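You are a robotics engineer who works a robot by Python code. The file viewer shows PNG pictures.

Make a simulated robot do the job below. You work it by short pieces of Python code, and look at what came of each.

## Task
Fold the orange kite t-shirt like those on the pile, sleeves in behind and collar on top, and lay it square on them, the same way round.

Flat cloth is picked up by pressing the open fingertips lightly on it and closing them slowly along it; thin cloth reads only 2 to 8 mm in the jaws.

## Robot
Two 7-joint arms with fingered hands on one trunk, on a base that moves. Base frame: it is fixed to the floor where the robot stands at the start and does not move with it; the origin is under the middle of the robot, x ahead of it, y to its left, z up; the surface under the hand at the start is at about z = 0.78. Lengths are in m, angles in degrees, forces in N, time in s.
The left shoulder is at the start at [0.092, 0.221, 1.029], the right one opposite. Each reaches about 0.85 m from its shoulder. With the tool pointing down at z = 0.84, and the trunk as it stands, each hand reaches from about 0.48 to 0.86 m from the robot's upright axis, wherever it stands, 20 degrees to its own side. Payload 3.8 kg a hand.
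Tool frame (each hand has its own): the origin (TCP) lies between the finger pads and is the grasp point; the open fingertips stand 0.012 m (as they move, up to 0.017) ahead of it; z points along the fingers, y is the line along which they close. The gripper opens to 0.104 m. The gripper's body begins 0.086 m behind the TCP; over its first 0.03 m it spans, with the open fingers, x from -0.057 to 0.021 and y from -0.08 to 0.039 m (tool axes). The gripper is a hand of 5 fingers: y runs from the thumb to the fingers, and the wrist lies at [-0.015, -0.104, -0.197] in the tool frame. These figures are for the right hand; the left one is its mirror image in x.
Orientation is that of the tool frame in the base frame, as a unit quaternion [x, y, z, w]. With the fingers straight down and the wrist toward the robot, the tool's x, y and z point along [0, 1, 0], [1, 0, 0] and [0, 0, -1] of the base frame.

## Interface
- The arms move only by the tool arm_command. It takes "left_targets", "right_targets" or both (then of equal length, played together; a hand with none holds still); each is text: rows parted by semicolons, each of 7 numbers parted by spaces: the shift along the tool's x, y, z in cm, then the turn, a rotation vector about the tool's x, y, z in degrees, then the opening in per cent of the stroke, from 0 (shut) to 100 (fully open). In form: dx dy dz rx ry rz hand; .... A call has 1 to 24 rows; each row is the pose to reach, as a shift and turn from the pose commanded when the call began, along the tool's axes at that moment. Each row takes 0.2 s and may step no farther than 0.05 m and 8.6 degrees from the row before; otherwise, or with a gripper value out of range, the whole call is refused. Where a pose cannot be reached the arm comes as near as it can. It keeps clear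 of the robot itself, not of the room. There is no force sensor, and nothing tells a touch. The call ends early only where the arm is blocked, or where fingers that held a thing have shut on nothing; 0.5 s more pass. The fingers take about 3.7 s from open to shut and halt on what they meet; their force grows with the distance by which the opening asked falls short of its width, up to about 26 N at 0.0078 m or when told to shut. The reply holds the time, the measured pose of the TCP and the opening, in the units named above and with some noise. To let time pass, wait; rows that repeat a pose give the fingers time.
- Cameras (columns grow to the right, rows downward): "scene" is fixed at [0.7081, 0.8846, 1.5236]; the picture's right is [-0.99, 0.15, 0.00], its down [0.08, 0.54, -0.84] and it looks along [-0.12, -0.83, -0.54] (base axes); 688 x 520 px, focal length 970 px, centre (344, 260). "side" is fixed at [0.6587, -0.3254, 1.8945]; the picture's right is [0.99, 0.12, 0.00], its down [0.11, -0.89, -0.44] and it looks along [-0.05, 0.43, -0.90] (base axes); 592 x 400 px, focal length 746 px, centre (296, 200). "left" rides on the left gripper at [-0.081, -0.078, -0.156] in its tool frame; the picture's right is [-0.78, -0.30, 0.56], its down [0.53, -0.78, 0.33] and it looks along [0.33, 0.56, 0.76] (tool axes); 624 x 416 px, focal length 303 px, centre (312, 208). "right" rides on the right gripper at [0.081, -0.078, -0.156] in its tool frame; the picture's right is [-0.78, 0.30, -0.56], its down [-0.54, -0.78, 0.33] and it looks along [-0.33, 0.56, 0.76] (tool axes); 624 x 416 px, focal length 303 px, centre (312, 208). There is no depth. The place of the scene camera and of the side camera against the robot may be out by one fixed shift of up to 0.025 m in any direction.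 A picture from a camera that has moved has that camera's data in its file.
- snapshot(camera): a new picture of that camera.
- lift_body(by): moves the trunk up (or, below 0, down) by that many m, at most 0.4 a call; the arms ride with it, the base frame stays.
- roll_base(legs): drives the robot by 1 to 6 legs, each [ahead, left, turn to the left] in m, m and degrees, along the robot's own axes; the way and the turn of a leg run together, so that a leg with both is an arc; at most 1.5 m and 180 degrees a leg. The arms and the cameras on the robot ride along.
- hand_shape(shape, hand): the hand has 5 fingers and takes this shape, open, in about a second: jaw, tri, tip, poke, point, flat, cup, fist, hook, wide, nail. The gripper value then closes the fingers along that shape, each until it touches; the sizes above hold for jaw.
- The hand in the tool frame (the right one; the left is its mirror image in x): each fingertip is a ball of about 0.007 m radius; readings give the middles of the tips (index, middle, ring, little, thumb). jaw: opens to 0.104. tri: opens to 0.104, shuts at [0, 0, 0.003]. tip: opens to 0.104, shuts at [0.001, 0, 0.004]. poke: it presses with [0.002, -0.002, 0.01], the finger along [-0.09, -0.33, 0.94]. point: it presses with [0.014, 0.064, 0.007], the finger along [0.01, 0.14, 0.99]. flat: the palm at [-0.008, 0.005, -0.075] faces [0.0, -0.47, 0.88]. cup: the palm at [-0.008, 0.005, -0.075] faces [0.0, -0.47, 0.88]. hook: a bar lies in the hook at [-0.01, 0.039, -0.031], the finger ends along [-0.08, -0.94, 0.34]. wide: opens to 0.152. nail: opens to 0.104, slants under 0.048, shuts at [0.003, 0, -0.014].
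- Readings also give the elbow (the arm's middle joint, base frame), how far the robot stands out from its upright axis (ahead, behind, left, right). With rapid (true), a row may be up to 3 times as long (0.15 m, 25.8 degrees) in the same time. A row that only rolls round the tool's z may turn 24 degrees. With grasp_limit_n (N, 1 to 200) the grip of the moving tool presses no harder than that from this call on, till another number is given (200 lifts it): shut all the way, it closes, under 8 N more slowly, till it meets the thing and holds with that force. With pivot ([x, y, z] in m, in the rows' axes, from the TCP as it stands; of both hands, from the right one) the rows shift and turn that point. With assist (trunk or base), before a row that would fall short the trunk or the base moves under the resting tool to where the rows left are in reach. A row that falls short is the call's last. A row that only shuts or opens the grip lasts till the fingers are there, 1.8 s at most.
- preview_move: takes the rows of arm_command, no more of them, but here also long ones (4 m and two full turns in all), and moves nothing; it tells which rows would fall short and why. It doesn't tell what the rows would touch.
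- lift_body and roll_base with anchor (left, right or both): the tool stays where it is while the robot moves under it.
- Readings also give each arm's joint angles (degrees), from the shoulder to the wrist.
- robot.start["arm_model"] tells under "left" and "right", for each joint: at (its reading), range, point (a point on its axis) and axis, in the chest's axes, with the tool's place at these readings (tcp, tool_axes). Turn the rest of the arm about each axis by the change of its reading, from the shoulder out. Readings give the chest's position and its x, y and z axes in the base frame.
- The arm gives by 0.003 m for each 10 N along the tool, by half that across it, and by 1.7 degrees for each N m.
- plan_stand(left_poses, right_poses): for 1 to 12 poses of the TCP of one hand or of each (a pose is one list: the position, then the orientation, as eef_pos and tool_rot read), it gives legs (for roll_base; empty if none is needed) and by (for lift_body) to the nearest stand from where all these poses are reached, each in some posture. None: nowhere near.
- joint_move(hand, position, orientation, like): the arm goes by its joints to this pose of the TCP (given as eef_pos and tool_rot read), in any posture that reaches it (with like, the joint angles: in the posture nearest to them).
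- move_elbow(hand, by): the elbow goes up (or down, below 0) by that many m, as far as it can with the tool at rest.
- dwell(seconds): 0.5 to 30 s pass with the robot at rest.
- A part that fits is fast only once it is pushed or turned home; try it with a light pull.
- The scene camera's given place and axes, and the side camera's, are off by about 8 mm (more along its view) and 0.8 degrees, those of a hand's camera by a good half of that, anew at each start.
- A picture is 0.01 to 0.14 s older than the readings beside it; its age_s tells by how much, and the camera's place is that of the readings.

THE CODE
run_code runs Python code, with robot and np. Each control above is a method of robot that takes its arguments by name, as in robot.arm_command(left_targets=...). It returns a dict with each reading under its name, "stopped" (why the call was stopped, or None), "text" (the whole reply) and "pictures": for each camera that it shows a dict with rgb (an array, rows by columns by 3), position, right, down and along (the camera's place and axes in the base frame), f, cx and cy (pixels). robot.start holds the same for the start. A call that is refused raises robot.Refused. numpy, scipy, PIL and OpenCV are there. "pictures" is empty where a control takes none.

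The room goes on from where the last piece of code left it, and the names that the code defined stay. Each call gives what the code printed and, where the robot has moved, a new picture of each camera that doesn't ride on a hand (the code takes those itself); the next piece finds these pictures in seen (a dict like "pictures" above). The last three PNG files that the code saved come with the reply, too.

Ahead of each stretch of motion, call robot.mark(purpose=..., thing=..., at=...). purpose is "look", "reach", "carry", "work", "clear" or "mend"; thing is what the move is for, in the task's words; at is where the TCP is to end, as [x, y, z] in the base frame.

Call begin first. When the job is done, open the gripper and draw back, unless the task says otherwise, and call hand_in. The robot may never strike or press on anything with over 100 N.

Request:
begin()

```text
The code runs in /workdir/runs/start0.
time: 0.0
left_eef_pos: [0.465, 0.1936, 1.0988]
left_tool_rot: [0.705, 0.71, 0.0, -0.004]
left_opening: 0.1036
left_shape: jaw
left_fingertips: [[-0.0056, 0.0582, 0.0025], [0.0109, 0.0585, 0.004], [0.0281, 0.0604, -0.0007], [0.043, 0.057, -0.0191], [0.0005, -0.0597, 0.0029]]
left_joint angles: [144.0, 60.1, -81.4, 115.8, 94.0, -98.4, 56.2]
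left_elbow: [0.2249, 0.4599, 1.136]
right_eef_pos: [0.4914, -0.1368, 1.0328]
right_tool_rot: [0.707, 0.708, -0.001, 0.001]
right_opening: 0.1036
right_shape: jaw
right_fingertips: [[0.006, 0.0578, 0.0033], [-0.0112, 0.0584, 0.0038], [-0.0278, 0.0596, -0.0003], [-0.0429, 0.0565, -0.0187], [0.0002, -0.0591, 0.0023]]
right_joint angles: [126.3, 52.4, -73.9, 119.7, 81.8, -97.1, 65.0]
right_elbow: [0.2779, -0.4349, 1.104]
trunk travel left (down, up): [-0.122, 0.334]
robot x, y, heading: [-0.0001, -0.001, -0.3]
stands out: [0.56, 0.32, 0.53, 0.5]
chest position: [0.0538, -0.0001, 1.0399]
chest axes: [[0.9578, 0.0, -0.2874], [0.0, 1.0, 0.0], [0.2874, 0.0, 0.9578]]
at 0 s; pictures: scene, side
```

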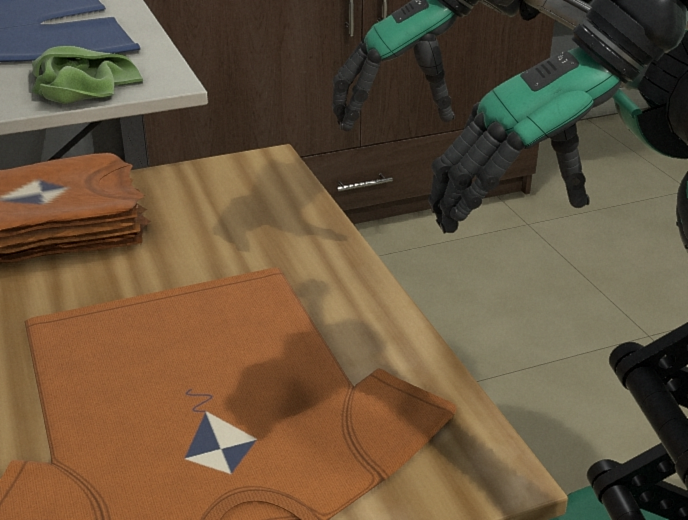

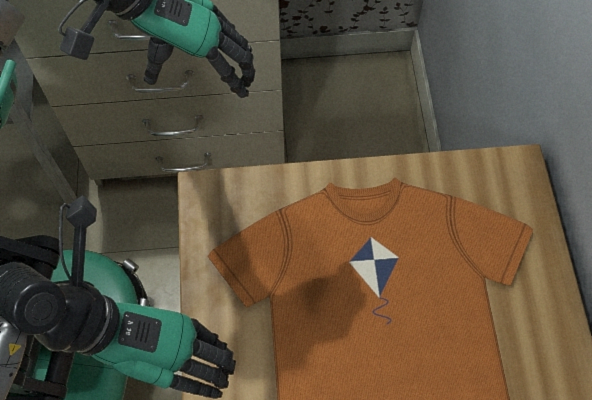

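```python
from PIL import Image
import json
print(robot.start.keys())
for k,v in robot.start.items():
    if k!='pictures': print(k, v)
P={}
for c in ['scene','side','left','right']:
    r=robot.snapshot(camera=c)
    p=r['pictures'][c]; P[c]=p
    print(c,{k:v for k,v in p.items() if k!='rgb'})
for c in ['scene','left','right']:
    im=Image.fromarray(P[c]['rgb']); im.resize((im.width*2,im.height*2),Image.LANCZOS).save(c+'.png')
```

```text
dict_keys(['stopped', 'text', 'time', 'left_eef_pos', 'left_tool_rot', 'left_opening', 'left_shape', 'left_fingertips', 'left_joint angles', 'left_elbow', 'right_eef_pos', 'right_tool_rot', 'right_opening', 'right_shape', 'right_fingertips', 'right_joint angles', 'right_elbow', 'trunk travel left (down, up)', 'robot x, y, heading', 'stands out', 'chest position', 'chest axes', 'pictures', 'arm_model'])
stopped None
text time: 0.0
left_eef_pos: [0.465, 0.1936, 1.0988]
left_tool_rot: [0.705, 0.71, 0.0, -0.004]
left_opening: 0.1036
left_shape: jaw
left_fingertips: [[-0.0056, 0.0582, 0.0025], [0.0109, 0.0585, 0.004], [0.0281, 0.0604, -0.0007], [0.043, 0.057, -0.0191], [0.0005, -0.0597, 0.0029]]
left_joint angles: [144.0, 60.1, -81.4, 115.8, 94.0, -98.4, 56.2]
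left_elbow: [0.2249, 0.4599, 1.136]
right_eef_pos: [0.4914, -0.1368, 1.0328]
right_tool_rot: [0.707, 0.708, -0.001, 0.001]
right_opening: 0.1036
right_shape: jaw
right_fingertips: [[0.006, 0.0578, 0.0033], [-0.0112, 0.0584, 0.0038], [-0.0278, 0.0596, -0.0003], [-0.0429, 0.0565, -0.0187], [0.0002, -0.0591, 0.0023]]
right_joint angles: [126.3, 52.4, -73.9, 119.7, 81.8, -97.1, 65.0]
right_elbow: [0.2779, -0.4349, 1.104]
trunk travel left (down, up): [-0.122, 0.334]
robot x, y, heading: [-0.0001, -0.001, -0.3]
stands out: [0.56, 0.32, 0.53, 0.5]
chest position: [0.0538, -0.0001, 1.0399]
chest axes: [[0.9578, 0.0, -0.2874], [0.0, 1.0, 0.0], [0.2874, 0.0, 0.9578]]
time 0.0
left_eef_pos [0.465, 0.1936, 1.0988]
left_tool_rot [0.705, 0.71, 0.0, -0.004]
left_opening 0.1036
left_shape jaw
left_fingertips [[-0.0056, 0.0582, 0.0025], [0.0109, 0.0585, 0.004], [0.0281, 0.0604, -0.0007], [0.043, 0.057, -0.0191], [0.0005, -0.0597, 0.0029]]
left_joint angles [144.0, 60.1, -81.4, 115.8, 94.0, -98.4, 56.2]
left_elbow [0.2249, 0.4599, 1.136]
right_eef_pos [0.4914, -0.1368, 1.0328]
right_tool_rot [0.707, 0.708, -0.001, 0.001]
right_opening 0.1036
right_shape jaw
right_fingertips [[0.006, 0.0578, 0.0033], [-0.0112, 0.0584, 0.0038], [-0.0278, 0.0596, -0.0003], [-0.0429, 0.0565, -0.0187], [0.0002, -0.0591, 0.0023]]
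right_joint angles [126.3, 52.4, -73.9, 119.7, 81.8, -97.1, 65.0]
right_elbow [0.2779, -0.4349, 1.104]
trunk travel left (down, up) [-0.122, 0.334]
robot x, y, heading [-0.0001, -0.001, -0.3]
stands out [0.56, 0.32, 0.53, 0.5]
chest position [0.0538, -0.0001, 1.0399]
chest axes [[0.9578, 0.0, -0.2874], [0.0, 1.0, 0.0], [0.2874, 0.0, 0.9578]]
arm_model {'left': {'at': [144.0, 60.1, -81.44, 115.82, 93.98, -98.39, 56.16], 'range': [[-66.0, 170.0], [-23.0, 147.0], [-147.0, 147.0], [2.0, 144.0], [-164.0, 164.0], [-115.0, 115.0], [-172.0, 172.0]], 'point': [[0.0396, 0.1521, 0.0002], [0.0396, 0.2211, 0.0002], [0.0653, 0.297, 0.0355], [0.1365, 0.4596, 0.1411], [0.172, 0.3902, 0.2173], [0.2205, 0.207, 0.3349], [0.2647, 0.2074, 0.3021]], 'axis': [[0.0, -1.0, 0.0], [-0.8092, 0.0, 0.5875], [-0.2929, -0.8669, -0.4035], [0.876, -0.0742, -0.4766], [-0.2174, 0.8214, -0.5273], [-0.4903, -0.559, -0.6687], [-0.8033, -0.0078, 0.5956]], 'slides': [False, False, False, False, False, False, False], 'tcp': [0.3766, 0.1936, 0.1752], 'tool_axes': [[-0.0078, 1.0, 0.0026], [0.9591, 0.0068, 0.2831], [0.2831, 0.0047, -0.9591]]}, 'right': {'at': [126.27, 52.41, -73.93, 119.66, 81.8, -97.08, 65.01], 'range': [[-66.0, 170.0], [-23.0, 147.0], [-147.0, 147.0], [2.0, 144.0], [-164.0, 164.0], [-115.0, 115.0], [-172.0, 172.0]], 'point': [[0.0396, -0.1521, 0.0002], [0.0396, -0.2211, 0.0002], [0.0827, -0.2905, 0.0318], [0.1965, -0.4352, 0.1256], [0.2312, -0.3523, 0.1874], [0.2641, -0.1513, 0.2781], [0.3085, -0.1514, 0.2456]], 'axis': [[0.0, -1.0, 0.0], [0.5919, 0.0, -0.806], [0.4917, -0.7924, 0.3611], [-0.7456, -0.1689, 0.6447], [0.1476, 0.9015, 0.4069], [0.5368, -0.4185, 0.7326], [0.8062, -0.0016, -0.5917]], 'slides': [False, False, False, False, False, False, False], 'tcp': [0.4209, -0.1368, 0.1192], 'tool_axes':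 [[-0.0014, 1.0, -0.0045], [0.9577, 0.0026, 0.2878], [0.2878, -0.0039, -0.9577]]}}
scene {'position': array([0.7081, 0.8846, 1.5236]), 'right': array([-0.9889,  0.1488,  0.    ]), 'down': array([ 0.0807,  0.5361, -0.8403]), 'along': array([-0.125 , -0.8309, -0.5421]), 'f': 970.3, 'cx': 344.0, 'cy': 260.0, 'age_s': 0.065}
side {'position': array([ 0.6587, -0.3254,  1.8945]), 'right': array([0.9924, 0.1231, 0.    ]), 'down': array([ 0.1108, -0.893 , -0.4361]), 'along': array([-0.0537,  0.4328, -0.8999]), 'f': 746.4, 'cx': 296.0, 'cy': 200.0, 'age_s': 0.078}
left {'position': array([0.3889, 0.1112, 1.2529]), 'right': array([-0.2952, -0.7747, -0.5593]), 'down': array([-0.7822,  0.5321, -0.3242]), 'along': array([ 0.5487,  0.3418, -0.7629]), 'f': 302.7, 'cx': 312.0, 'cy': 208.0, 'age_s': 0.036}
right {'position': array([ 0.4136, -0.0566,  1.1872]), 'right': array([ 0.2982, -0.774 ,  0.5586]), 'down': array([-0.7764, -0.5371, -0.3297]), 'along': array([ 0.5551, -0.3354, -0.7612]), 'f': 302.7, 'cx': 312.0, 'cy': 208.0, 'age_s': 0.046}
at 0 s; pictures: scene.png, left.png, right.png
```

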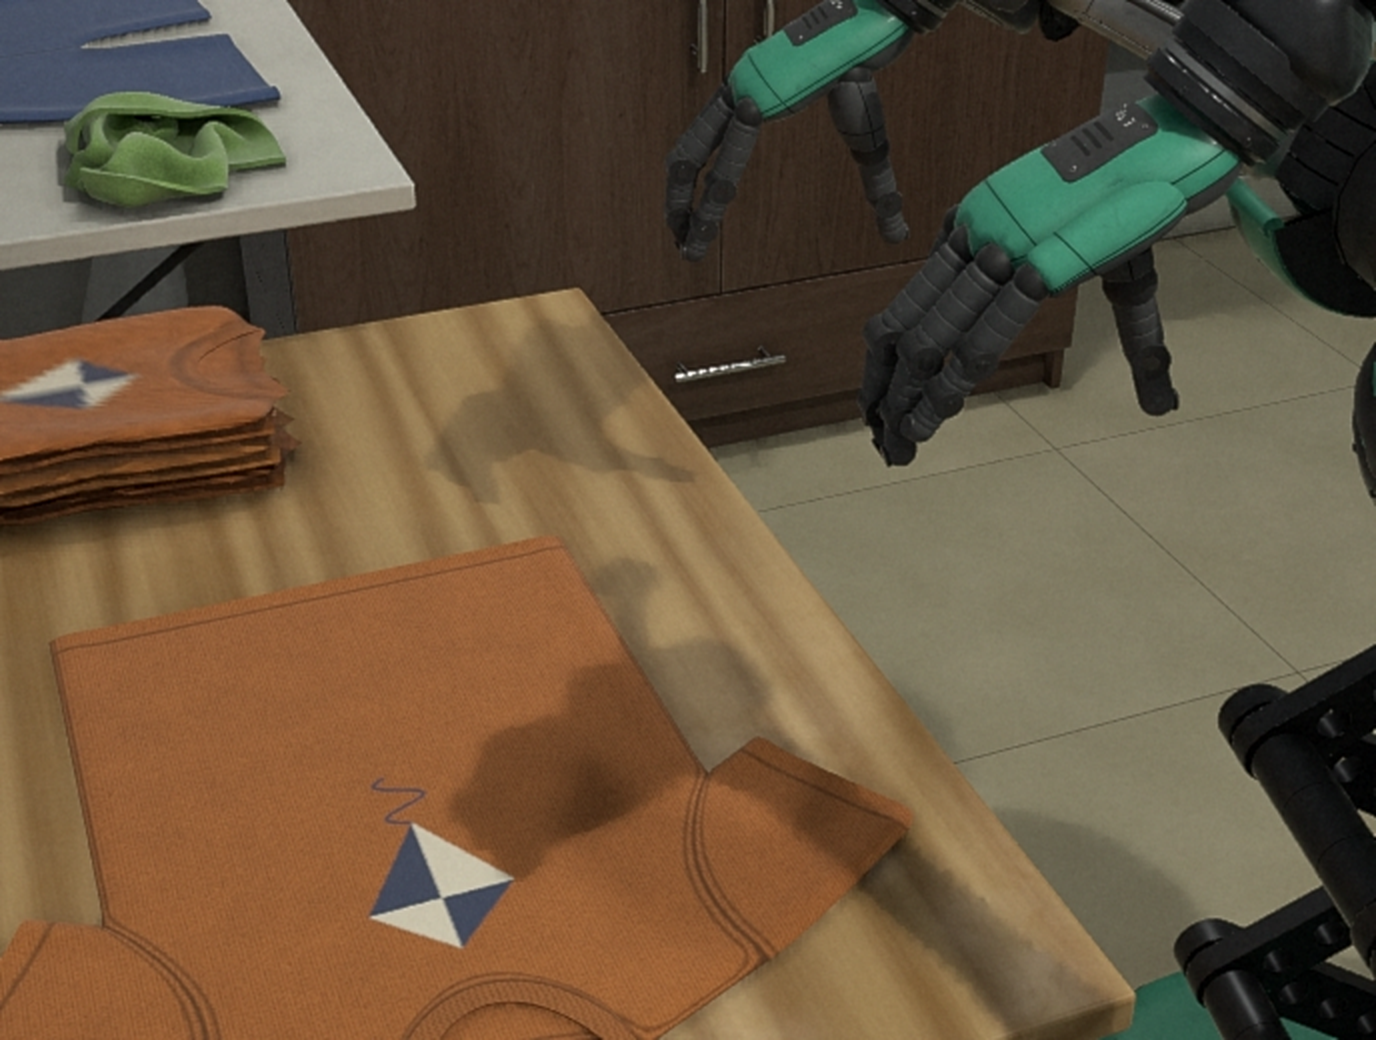

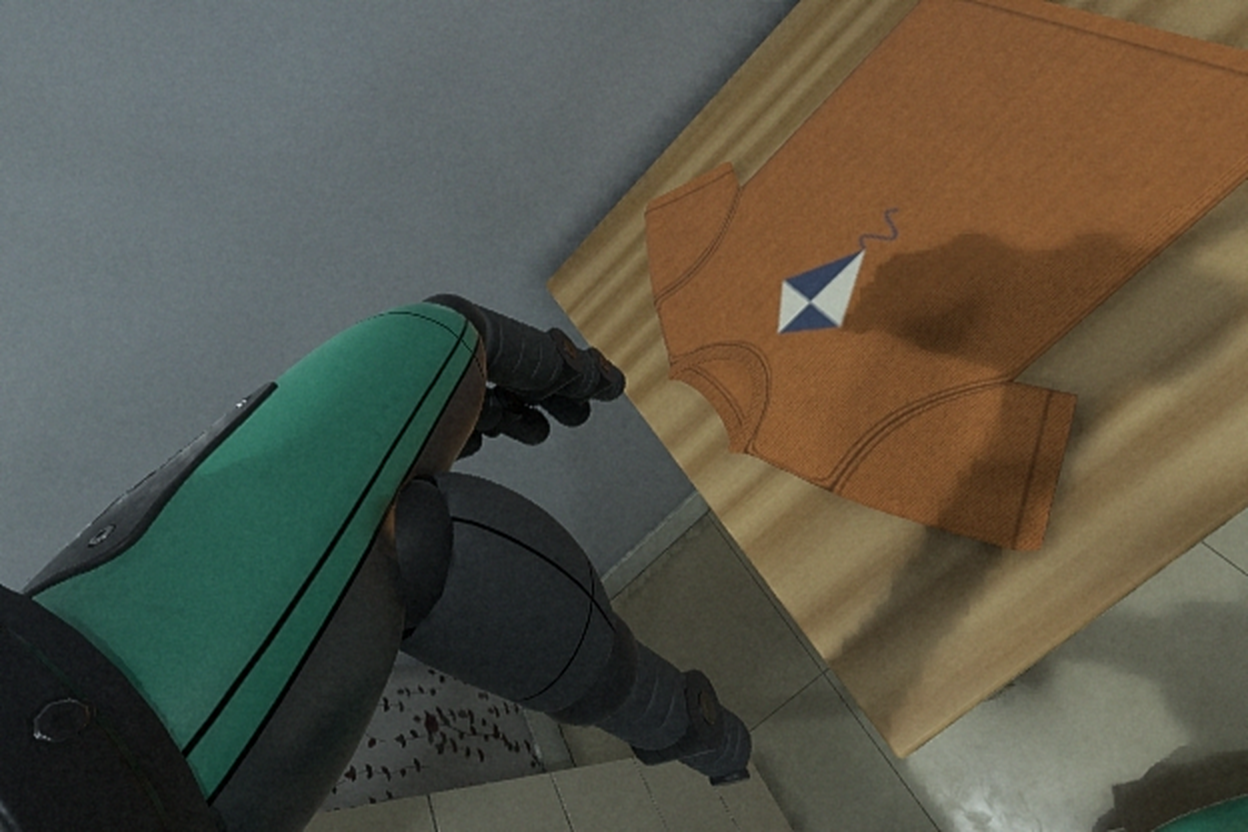

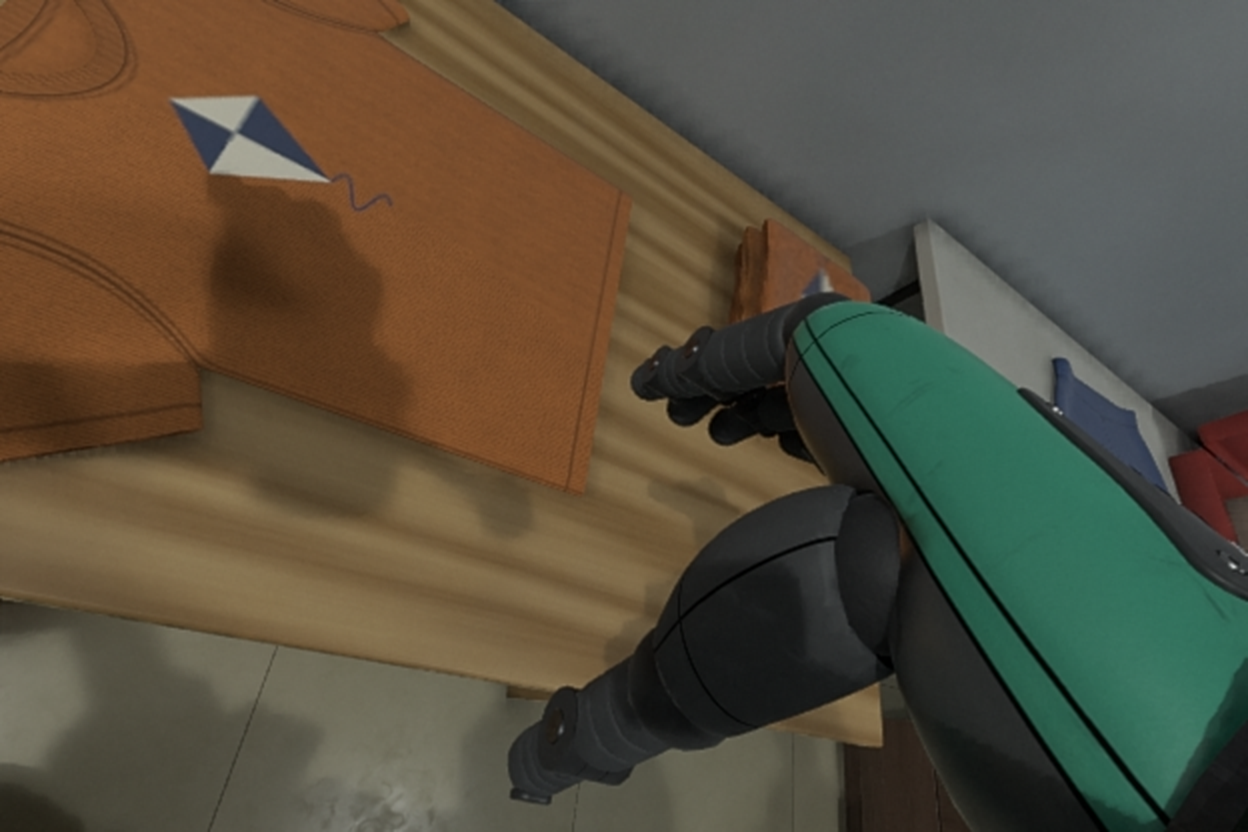

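```python
import cv2
from scipy.spatial.transform import Rotation as R
def ray(p,u,v):
    d=p['along']+p['right']*(u-p['cx'])/p['f']+p['down']*(v-p['cy'])/p['f']
    return d/np.linalg.norm(d)
def onz(p,u,v,z=0.78):
    d=ray(p,u,v); t=(z-p['position'][2])/d[2]; return p['position']+t*d
def proj(p,X):
    X=np.asarray(X,float); d=X-p['position']
    z=d@p['along']; return np.stack([p['cx']+p['f']*(d@p['right'])/z,p['cy']+p['f']*(d@p['down'])/z],-1)
def tri(obs):
    A=np.zeros((3,3));b=np.zeros(3)
    for p,u,v in obs:
        d=ray(p,u,v);M=np.eye(3)-np.outer(d,d);A+=M;b+=M@p['position']
    X=np.linalg.solve(A,b)
    return X,[np.round(proj(p,X)-[u,v],1) for p,u,v in obs]
def ortho(p,z=0.78,xr=(0.25,1.1),yr=(-0.8,0.35),s=1000,grid=True):
    # image: up = +x, left = +y
    W=int((yr[1]-yr[0])*s);H=int((xr[1]-xr[0])*s)
    yy,xx=np.meshgrid(yr[1]-np.arange(W)/s, xr[1]-np.arange(H)/s)
    X=np.stack([xx,yy,np.full_like(xx,z)],-1)
    uv=proj(p,X).astype(np.float32)
    behind=((X-p['position'])@p['along'])<0.02
    uv[behind]=-10
    im=cv2.remap(np.ascontiguousarray(p['rgb']),uv[...,0],uv[...,1],cv2.INTER_CUBIC)
    if grid:
        ov=im.copy()
        for x in np.arange(np.ceil(xr[0]*20)/20,xr[1],0.05):
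            r=int(round((xr[1]-x)*s)); cv2.line(ov,(0,r),(W,r),(255,255,255),1)
        for y in np.arange(np.ceil(yr[0]*20)/20,yr[1],0.05):
            c=int(round((yr[1]-y)*s)); cv2.line(ov,(c,0),(c,H),(255,255,255),1)
        im=cv2.addWeighted(ov,0.25,im,0.75,0)
        for x in np.arange(np.ceil(xr[0]*10)/10,xr[1],0.1):
            r=int(round((xr[1]-x)*s)); cv2.putText(im,'%.1f'%x,(2,r-2),0,0.45,(0,255,255),1)
        for y in np.arange(np.ceil(yr[0]*10)/10,yr[1],0.1):
            c=int(round((yr[1]-y)*s)); cv2.putText(im,'%.1f'%y,(c+2,12),0,0.45,(0,255,255),1)
    return im
def save(a,n): Image.fromarray(a).save(n)
def crop(p,u0,v0,u1,v1,k=4,n='crop.png',gamma=1.0):
    a=p['rgb'][v0:v1,u0:u1]
    if gamma!=1: a=(255*(a/255.)**gamma).astype(np.uint8)
    im=Image.fromarray(a); im=im.resize((im.width*k,im.height*k),Image.BICUBIC); im.save(n)
S,D,L,Rr=P['scene'],P['side'],P['left'],P['right']
print('kite centre',tri([(S,221,449),(D,374,259.5),(L,405,150.5),(Rr,118.5,66.5)]))
print('kite centre',tri([(L,405,150.5),(Rr,118.5,66.5)]))
print('kite tail',tri([(S,206.5,411),(D,380.5,297),(L,432.5,124.5),(Rr,165.5,90.5)]))
print('armpit near',tri([(S,353.5,386),(D,272,294),(L,504,190),(Rr,100,181)]))
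print('armpit near',tri([(L,504,190),(Rr,100,181)]))
print('hem near',tri([(S,280,268),(Rr,291.5,247)]))
print('hem far',tri([(S,26,320),(Rr,315.5,98)]))
save(ortho(S),'o1.png');save(ortho(D),'o2.png');save(ortho(Rr),'o3.png')
```

```text
kite centre (array([0.72185264, 0.11396534, 0.78586225]), [array([3.2, 5.2]), array([-4.4,  2.3]), array([-2.9, -2.8]), array([ 2.8, -1.9])])
kite centre (array([0.71212921, 0.11250728, 0.78962204]), [array([-0.3, -0.6]), array([-0.6,  0.7])])
kite tail (array([0.73553843, 0.05273408, 0.78628244]), [array([2.8, 5.9]), array([-5.3,  2.5]), array([-3.2, -3.3]), array([ 2.6, -2. ])])
armpit near (array([0.56691721, 0.03525032, 0.78988946]), [array([2. , 3.7]), array([-6.2,  2.6]), array([-3.1, -3. ]), array([ 2.1, -4.7])])
armpit near (array([0.56199814, 0.03425213, 0.78649089]), [array([0.1, 0.1]), array([ 0.1, -0.1])])
hem near (array([ 0.62515636, -0.22689755,  0.78915968]), [array([3.3, 2.6]), array([ 3.1, -2. ])])
hem far (array([ 0.95581469, -0.15520644,  0.78612118]), [array([3.4, 4.7]), array([ 3.1, -1.6])])
at 0 s; pictures: o1.png, o2.png, o3.png
```

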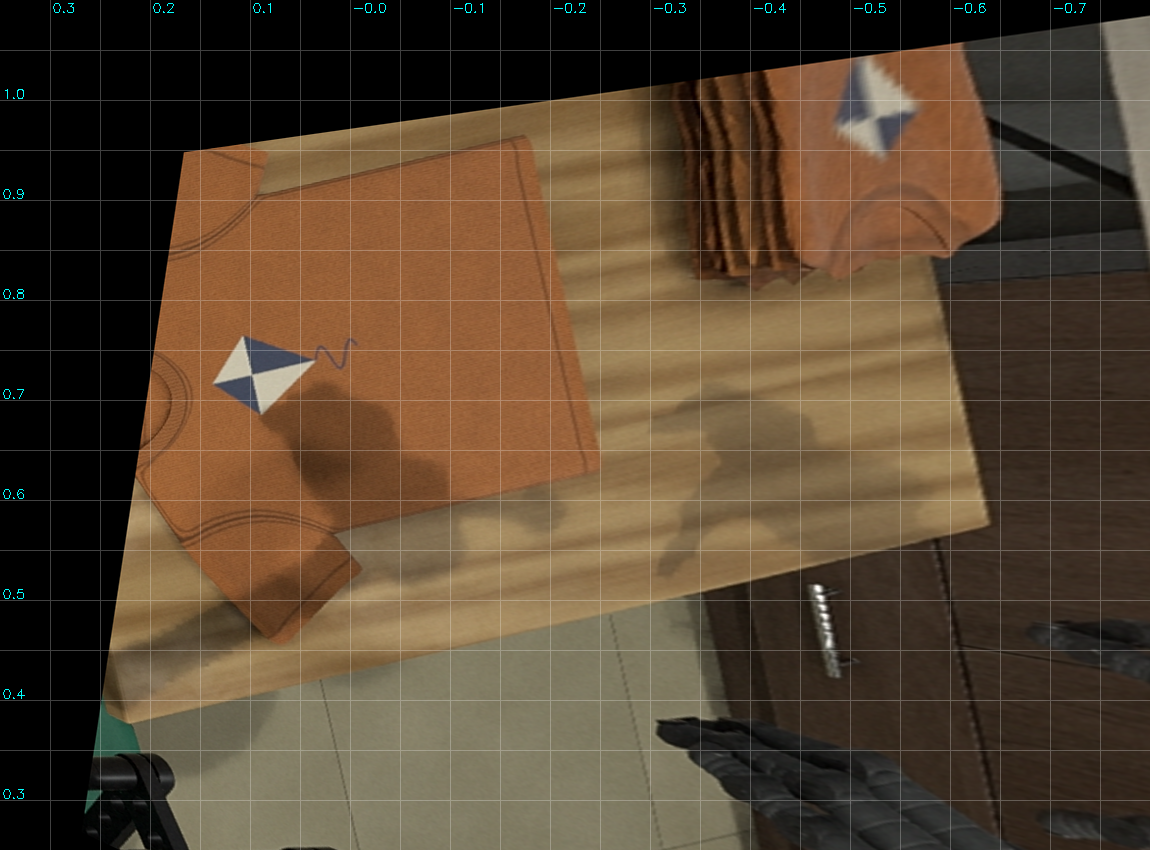

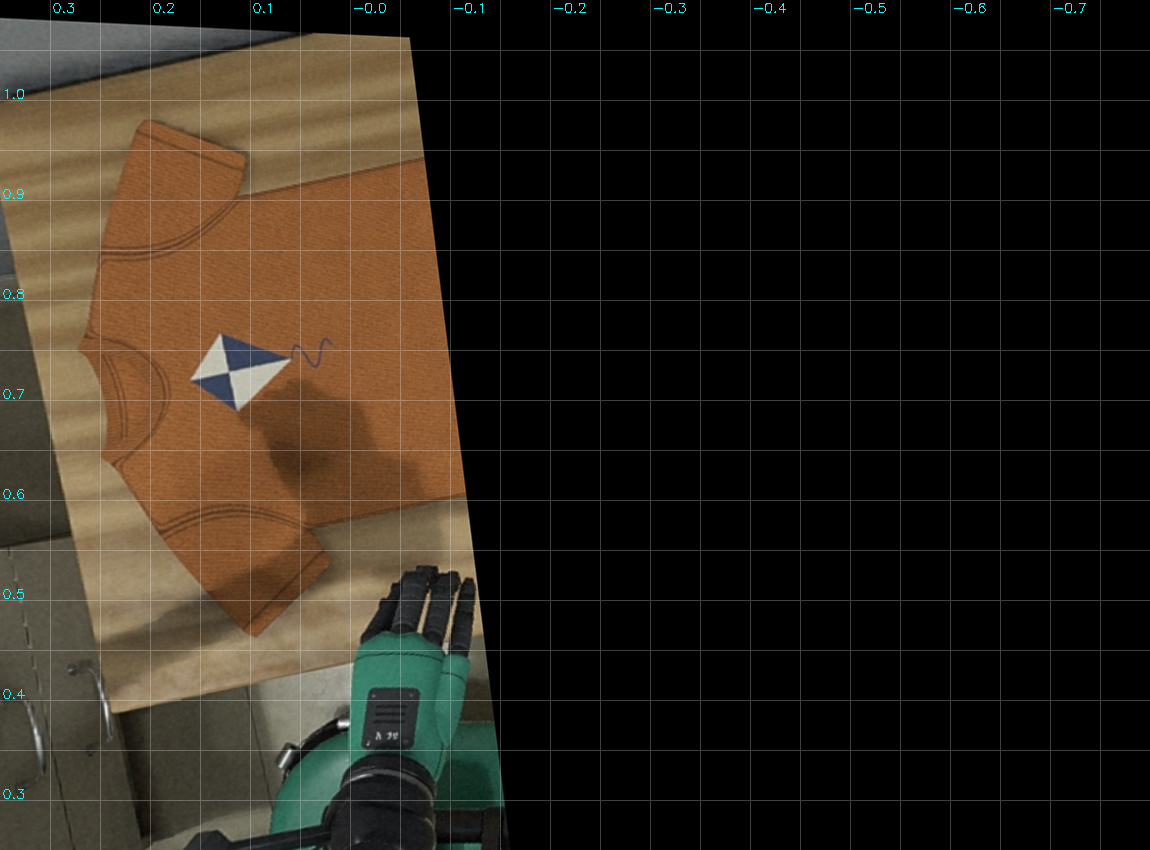

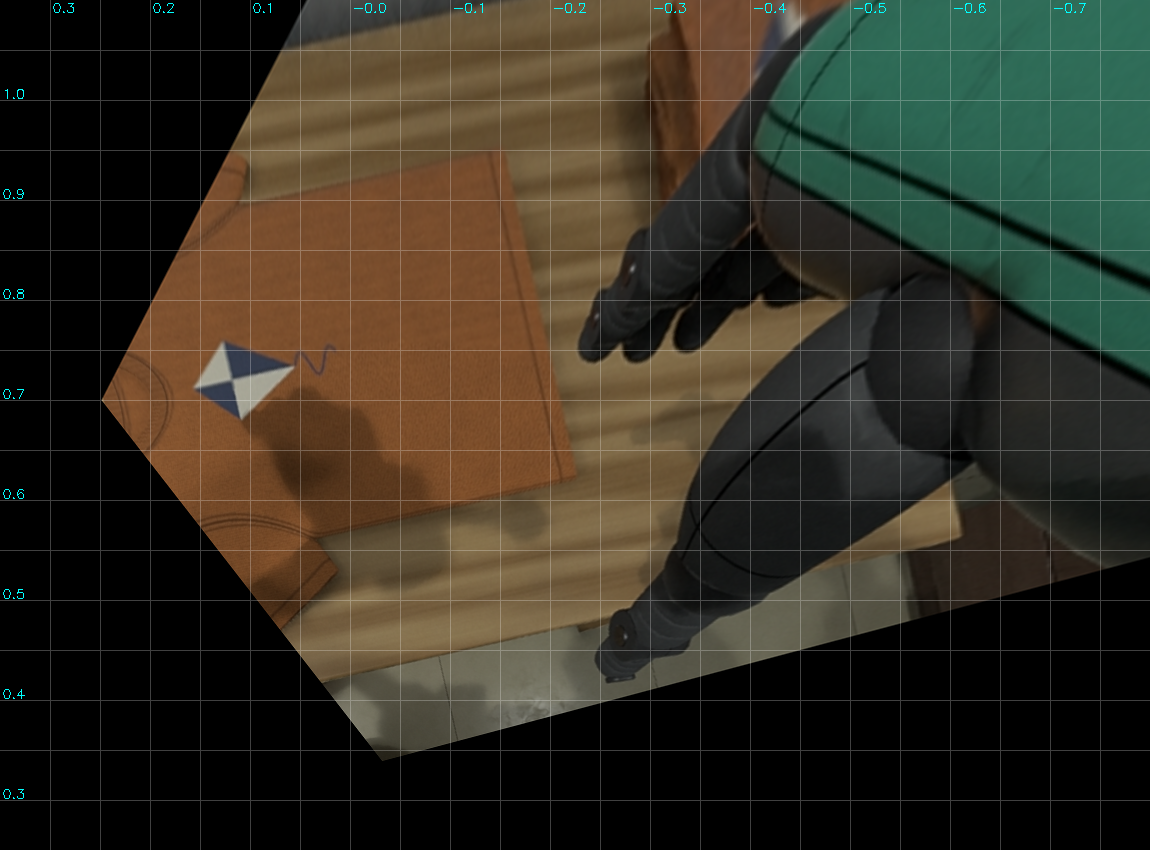

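```python
def avg(c,n=6):
    ps=[robot.snapshot(camera=c)['pictures'][c] for i in range(n)]
    p=dict(ps[-1]); p['rgb']=np.mean([q['rgb'] for q in ps],0).round().astype(np.uint8)
    for k in ['position','right','down','along']: p[k]=np.mean([q[k] for q in ps],0)
    return p
S0,D0,L0,R0=[avg(c) for c in ['scene','side','left','right']]
crop(S0,0,130,180,280,7,'c1.png',0.7)
crop(R0,340,90,460,200,8,'c2.png',0.7)
save(ortho(L0),'o1.png')
```

```text
at 0 s; pictures: c1.png, c2.png, o1.png
```

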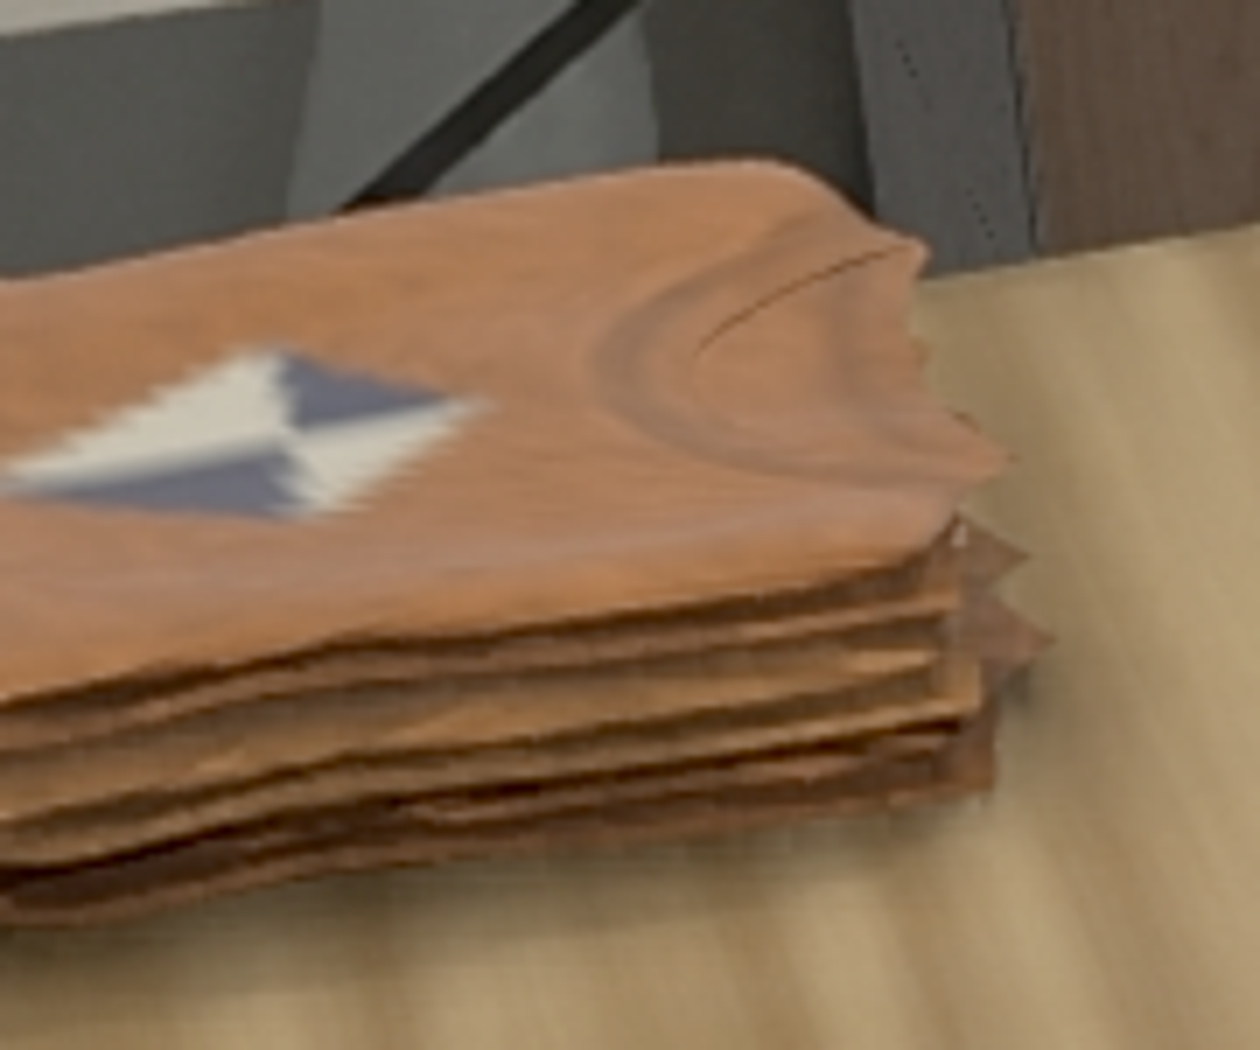

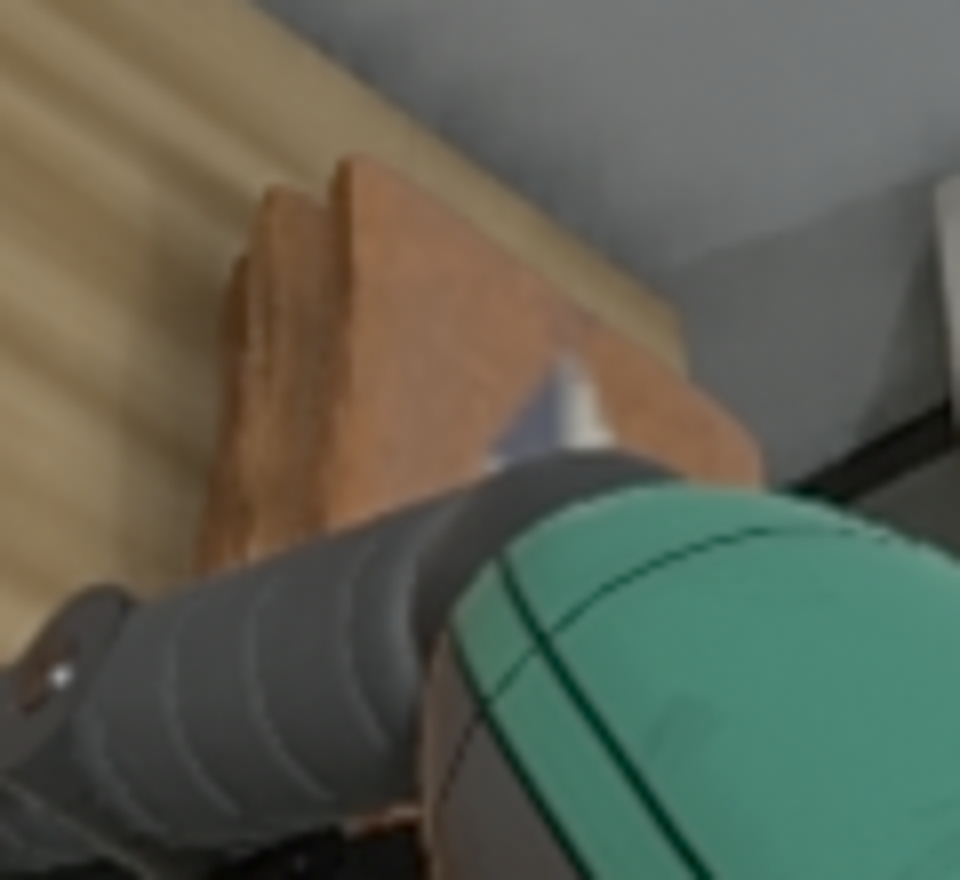

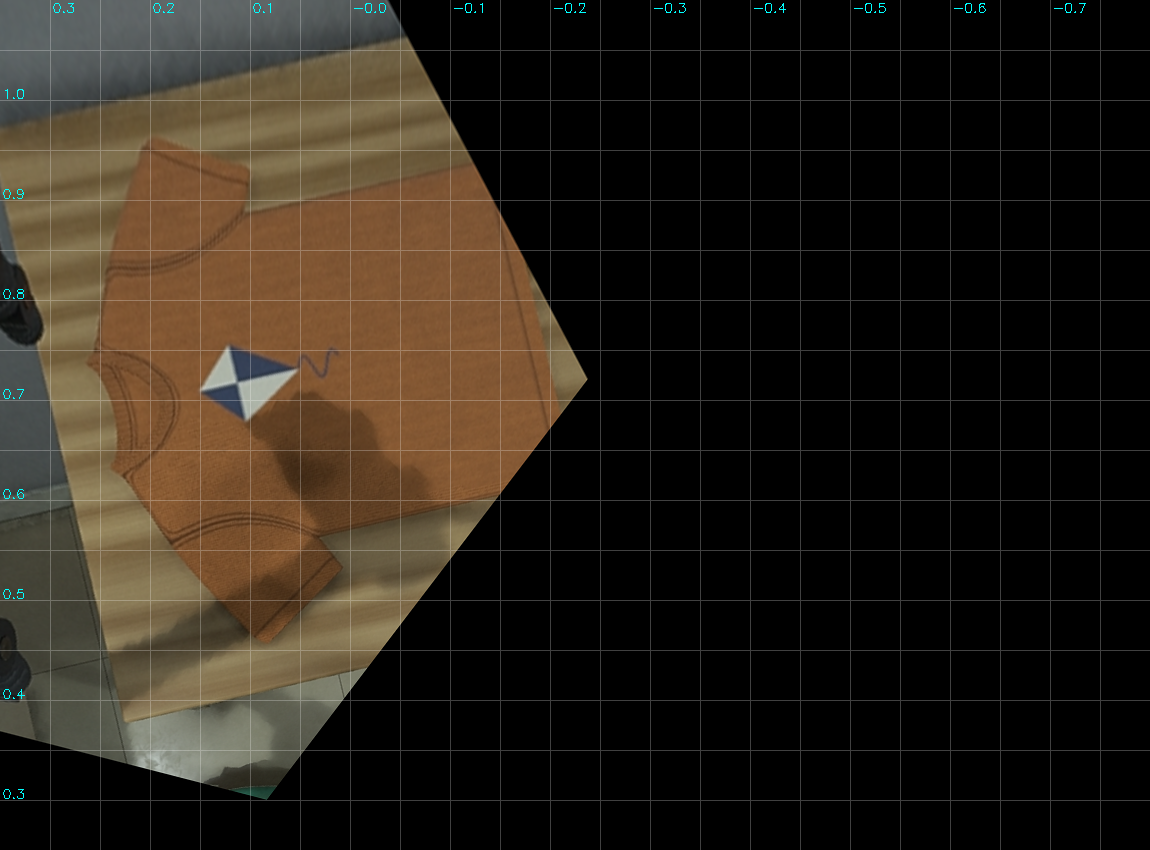

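```python
from scipy.optimize import least_squares
def o2w(c,r): return np.array([1.1-r/1000,0.35-c/1000,0.78])
raw={'S':dict(kc=(252,374),kt=(317,361),ku=(213,384),kf=(244,336),kn=(262,415),an=(333,533),af=(258,196),hn=(600,467),hf=(529,135),snb=(361,569),snt=(279,647),tl=(130,724),tr=(990,524)),
'D':dict(kc=(229,372),kt=(292,359),ku=(190,380),kf=(221,333),kn=(238,411),an=(309,527),af=(238,198),snb=(332,562),snt=(256,637),tl=(113,712),sft=(146,120),sfb=(247,155),cf=(78,348),cn=(101,457)),
'L':dict(kc=(237,382),kt=(299,369),ku=(199,391),kf=(229,345),kn=(246,421),an=(318,536),af=(247,213),snb=(343,568),snt=(268,643),tl=(125,721),sft=(152,136),sfb=(250,167),cf=(88,363),cn=(112,469)),
'R':dict(kc=(232,380),kt=(295,367),ku=(194,388),kf=(223,341),kn=(241,420),an=(315,538),af=(240,208),hn=(577,476),hf=(505,150),snb=(338,572),tr=(961,537))}
cams={'S':S,'D':D,'L':L0,'R':Rr}
obs={c:{k:proj(cams[c],o2w(*v)) for k,v in raw[c].items()} for c in raw}
names=sorted({k for c in raw for k in raw[c]})
def adj(p,d):
    q=dict(p); Q=R.from_rotvec(d[3:6]).as_matrix()
    q['position']=p['position']+d[:3]
    for k in ['right','down','along']: q[k]=Q@p[k]
    return q
def unpack(x):
    sh=x[24:27]; zc=x[27]
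    cs={c:adj(cams[c],x[6*i:6*i+6]+(np.r_[sh,0,0,0] if c in 'SD' else 0)) for i,c in enumerate('SDLR')}
    pts={k:np.r_[x[28+2*i:30+2*i],zc-(0.004 if k in('tl','tr') else 0)] for i,k in enumerate(names)}
    return cs,pts
def res(x):
    cs,pts=unpack(x); r=[]
    for c in obs:
        for k,uv in obs[c].items(): r+=list((proj(cs[c],pts[k])-uv)/(1.0 if c in 'SD' else 0.7))
    for i,c in enumerate('SDLR'):
        r+=list(x[6*i:6*i+3]/(0.006 if c in 'SD' else 0.004)); r+=list(x[6*i+3:6*i+6]/np.radians(0.5 if c in 'SD' else 0.35))
    r+=list(x[24:27]/0.012); r.append((x[27]-0.784)/0.006)
    return np.array(r)
x0=np.r_[np.zeros(27),0.784,np.concatenate([o2w(*[raw[c][k] for c in raw if k in raw[c]][0])[:2] for k in names])]
sol=least_squares(res,x0); cs,pts=unpack(sol.x)
print('rms',np.sqrt(np.mean(sol.fun**2)),'zc',sol.x[27]); print(np.round(sol.x[:24].reshape(4,6),4),sol.x[24:27])
CAL={'scene':sol.x[0:6]+np.r_[sol.x[24:27],0,0,0],'side':sol.x[6:12]+np.r_[sol.x[24:27],0,0,0]}
e=pts['tl']-pts['tr']; print('table ang',np.degrees(np.arctan2(-e[0],e[1])))
for a,b in [('an','hn'),('af','hf')]:
    e=pts[a]-pts[b]; print(np.degrees(np.arctan2(-e[0],e[1])))
e=pts['hf']-pts['hn']; print(np.degrees(np.arctan2(e[1],e[0])))
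TH=np.radians(12.6); U=np.array([np.cos(TH),np.sin(TH),0]); V=np.array([-np.sin(TH),np.cos(TH),0]); Z=np.array([0,0,1.])
def W(u,v,z): return u*U+v*V+z*Z
def T(X): X=np.asarray(X); return np.array([X@U,X@V,X[2]])
for k in names: print(k,np.round(pts[k],3),np.round(T(pts[k]),3))
Sc,Rc=cs['S'],cs['R']
# pile
print('pile kite tail',tri([(Sc,0.5,198),(Rc,340+567/8-.5,90+350/8-.5)]))
print('pile kite left',tri([(Sc,305/7-.5,130+520/7-.5),(Rc,340+482/8-.5,90+468/8-.5)]))
for y in (0.05,0.1,0.15):
    for uv in [(632,362),(603,478)]:
        d=ray(Sc,*uv); t=(y-Sc['position'][1])/d[1]; print(y,uv,np.round(Sc['position']+t*d,3))
for z in (0.1,0.2,0.3): print(z,onz(cs['D'],140,320,z),onz(cs['D'],128,330,z))
```

```text
rms 0.550482889980055 zc 0.7841724535832619
[[ 0.0019 -0.0021 -0.0087 -0.0023  0.0055 -0.0048]
 [-0.0023 -0.      0.005   0.0046  0.0016  0.0105]
 [-0.0028  0.0008  0.0044  0.0025 -0.003  -0.0031]
 [ 0.003   0.0001 -0.0029 -0.0049 -0.0017  0.0024]] [-0.00173763 -0.00832154 -0.01465336]
table ang 12.752428055282572
13.57402900343218
12.590467160096557
12.523810421046864
af [0.889 0.106 0.784] [ 0.891 -0.09   0.784]
an [0.563 0.033 0.784] [ 0.557 -0.091  0.784]
cf [0.738 0.264 0.784] [0.778 0.096 0.784]
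cn [0.631 0.24  0.784] [0.668 0.096 0.784]
hf [ 0.947 -0.154  0.784] [ 0.891 -0.357  0.784]
hn [ 0.626 -0.226  0.784] [ 0.561 -0.357  0.784]
kc [0.718 0.114 0.784] [ 0.725 -0.046  0.784]
kf [0.755 0.122 0.784] [ 0.763 -0.046  0.784]
kn [0.678 0.105 0.784] [ 0.685 -0.046  0.784]
kt [0.73  0.052 0.784] [ 0.724 -0.109  0.784]
ku [0.709 0.151 0.784] [ 0.725 -0.007  0.784]
sfb [0.932 0.099 0.784] [ 0.931 -0.106  0.784]
sft [0.965 0.198 0.784] [ 0.985 -0.017  0.784]
snb [0.53  0.009 0.784] [ 0.519 -0.107  0.784]
snt [0.455 0.085 0.784] [ 0.462 -0.017  0.784]
tl [0.378 0.228 0.78 ] [0.419 0.14  0.78 ]
tr [ 0.568 -0.612  0.78 ] [ 0.421 -0.722  0.78 ]
pile kite tail (array([ 0.99588537, -0.36763849,  0.84396444]), [array([-0.5, -1. ]), array([-0.7,  0.3])])
pile kite left (array([ 0.93761547, -0.35301899,  0.83717   ]), [array([-0.3, -0.4]), array([-0.3,  0.2])])
0.05 (632, 362) [0.237 0.05  0.793]
0.05 (603, 478) [0.244 0.05  0.606]
0.1 (632, 362) [0.266 0.1   0.836]
0.1 (603, 478) [0.272 0.1   0.661]
0.15 (632, 362) [0.295 0.15  0.879]
0.15 (603, 478) [0.3   0.15  0.715]
0.1 [0.19818144 0.15534718 0.1       ] [0.17468149 0.12662135 0.1       ]
0.2 [0.22375524 0.12794502 0.2       ] [0.20157191 0.10082861 0.2       ]
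0.3 [0.24932904 0.10054285 0.3       ] [0.22846234 0.07503586 0.3       ]
at 0 s; pictures: none, as the robot has not moved
```

```python
def cal(p,c): return adj(p,CAL[c]) if c in CAL else p
CAL['left']=sol.x[12:18]; CAL['right']=sol.x[18:24]
# hand camera corrections, kept in the camera's own axes
def camM(p): return np.stack([p['right'],p['down'],p['along']],1)
HC={'left':(camM(L0).T@sol.x[12:15],camM(L0).T@sol.x[15:18]),'right':(camM(Rr).T@sol.x[18:21],camM(Rr).T@sol.x[21:24])}
def cal(p,c):
    if c in HC: M=camM(p); return adj(p,np.r_[M@HC[c][0],M@HC[c][1]])
    return adj(p,CAL[c])
def snap(c,n=3): return cal(avg(c,n),c)
def orthoT(p,z=0.784,ur=(0.38,1.08),vr=(-0.78,0.2),s=1200,grid=True,gamma=0.8):
    Wd=int((vr[1]-vr[0])*s);H=int((ur[1]-ur[0])*s)
    vv,uu=np.meshgrid(vr[1]-np.arange(Wd)/s, ur[1]-np.arange(H)/s)
    X=uu[...,None]*U+vv[...,None]*V+z*Z
    uv=proj(p,X).astype(np.float32); uv[((X-p['position'])@p['along'])<0.02]=-10
    im=cv2.remap(np.ascontiguousarray((255*(p['rgb']/255.)**gamma).astype(np.uint8)),uv[...,0],uv[...,1],cv2.INTER_CUBIC)
    if grid:
        ov=im.copy()
        us=np.arange(np.ceil(ur[0]*20)/20,ur[1],0.05); vs=np.arange(np.ceil(vr[0]*20)/20,vr[1],0.05)
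        for x in us: r=int(round((ur[1]-x)*s)); cv2.line(ov,(0,r),(Wd,r),(255,255,255),1)
        for y in vs: c=int(round((vr[1]-y)*s)); cv2.line(ov,(c,0),(c,H),(255,255,255),1)
        im=cv2.addWeighted(ov,0.25,im,0.75,0)
        for x in us: r=int(round((ur[1]-x)*s)); cv2.putText(im,'%.2f'%x,(2,r-2),0,0.4,(0,255,255),1)
        for y in vs: c=int(round((vr[1]-y)*s)); cv2.putText(im,'%.2f'%y,(c+2,12),0,0.4,(0,255,255),1)
    return im
a=orthoT(cal(S0,'scene'),0.84,(0.65,1.0),(-0.75,-0.4),2000); b=orthoT(cal(R0,'right'),0.84,(0.65,1.0),(-0.75,-0.4),2000)
save(np.hstack([a,b]),'o1.png')
a=orthoT(cal(S0,'scene'),0.782,(0.65,1.05),(-0.75,-0.4),2000); b=orthoT(cal(R0,'right'),0.782,(0.65,1.05),(-0.75,-0.4),2000)
save(np.hstack([a,b]),'o2.png')
save(orthoT(cal(D0,'side')),'o3.png')
```

```text
at 0 s; pictures: o1.png, o2.png, o3.png
```

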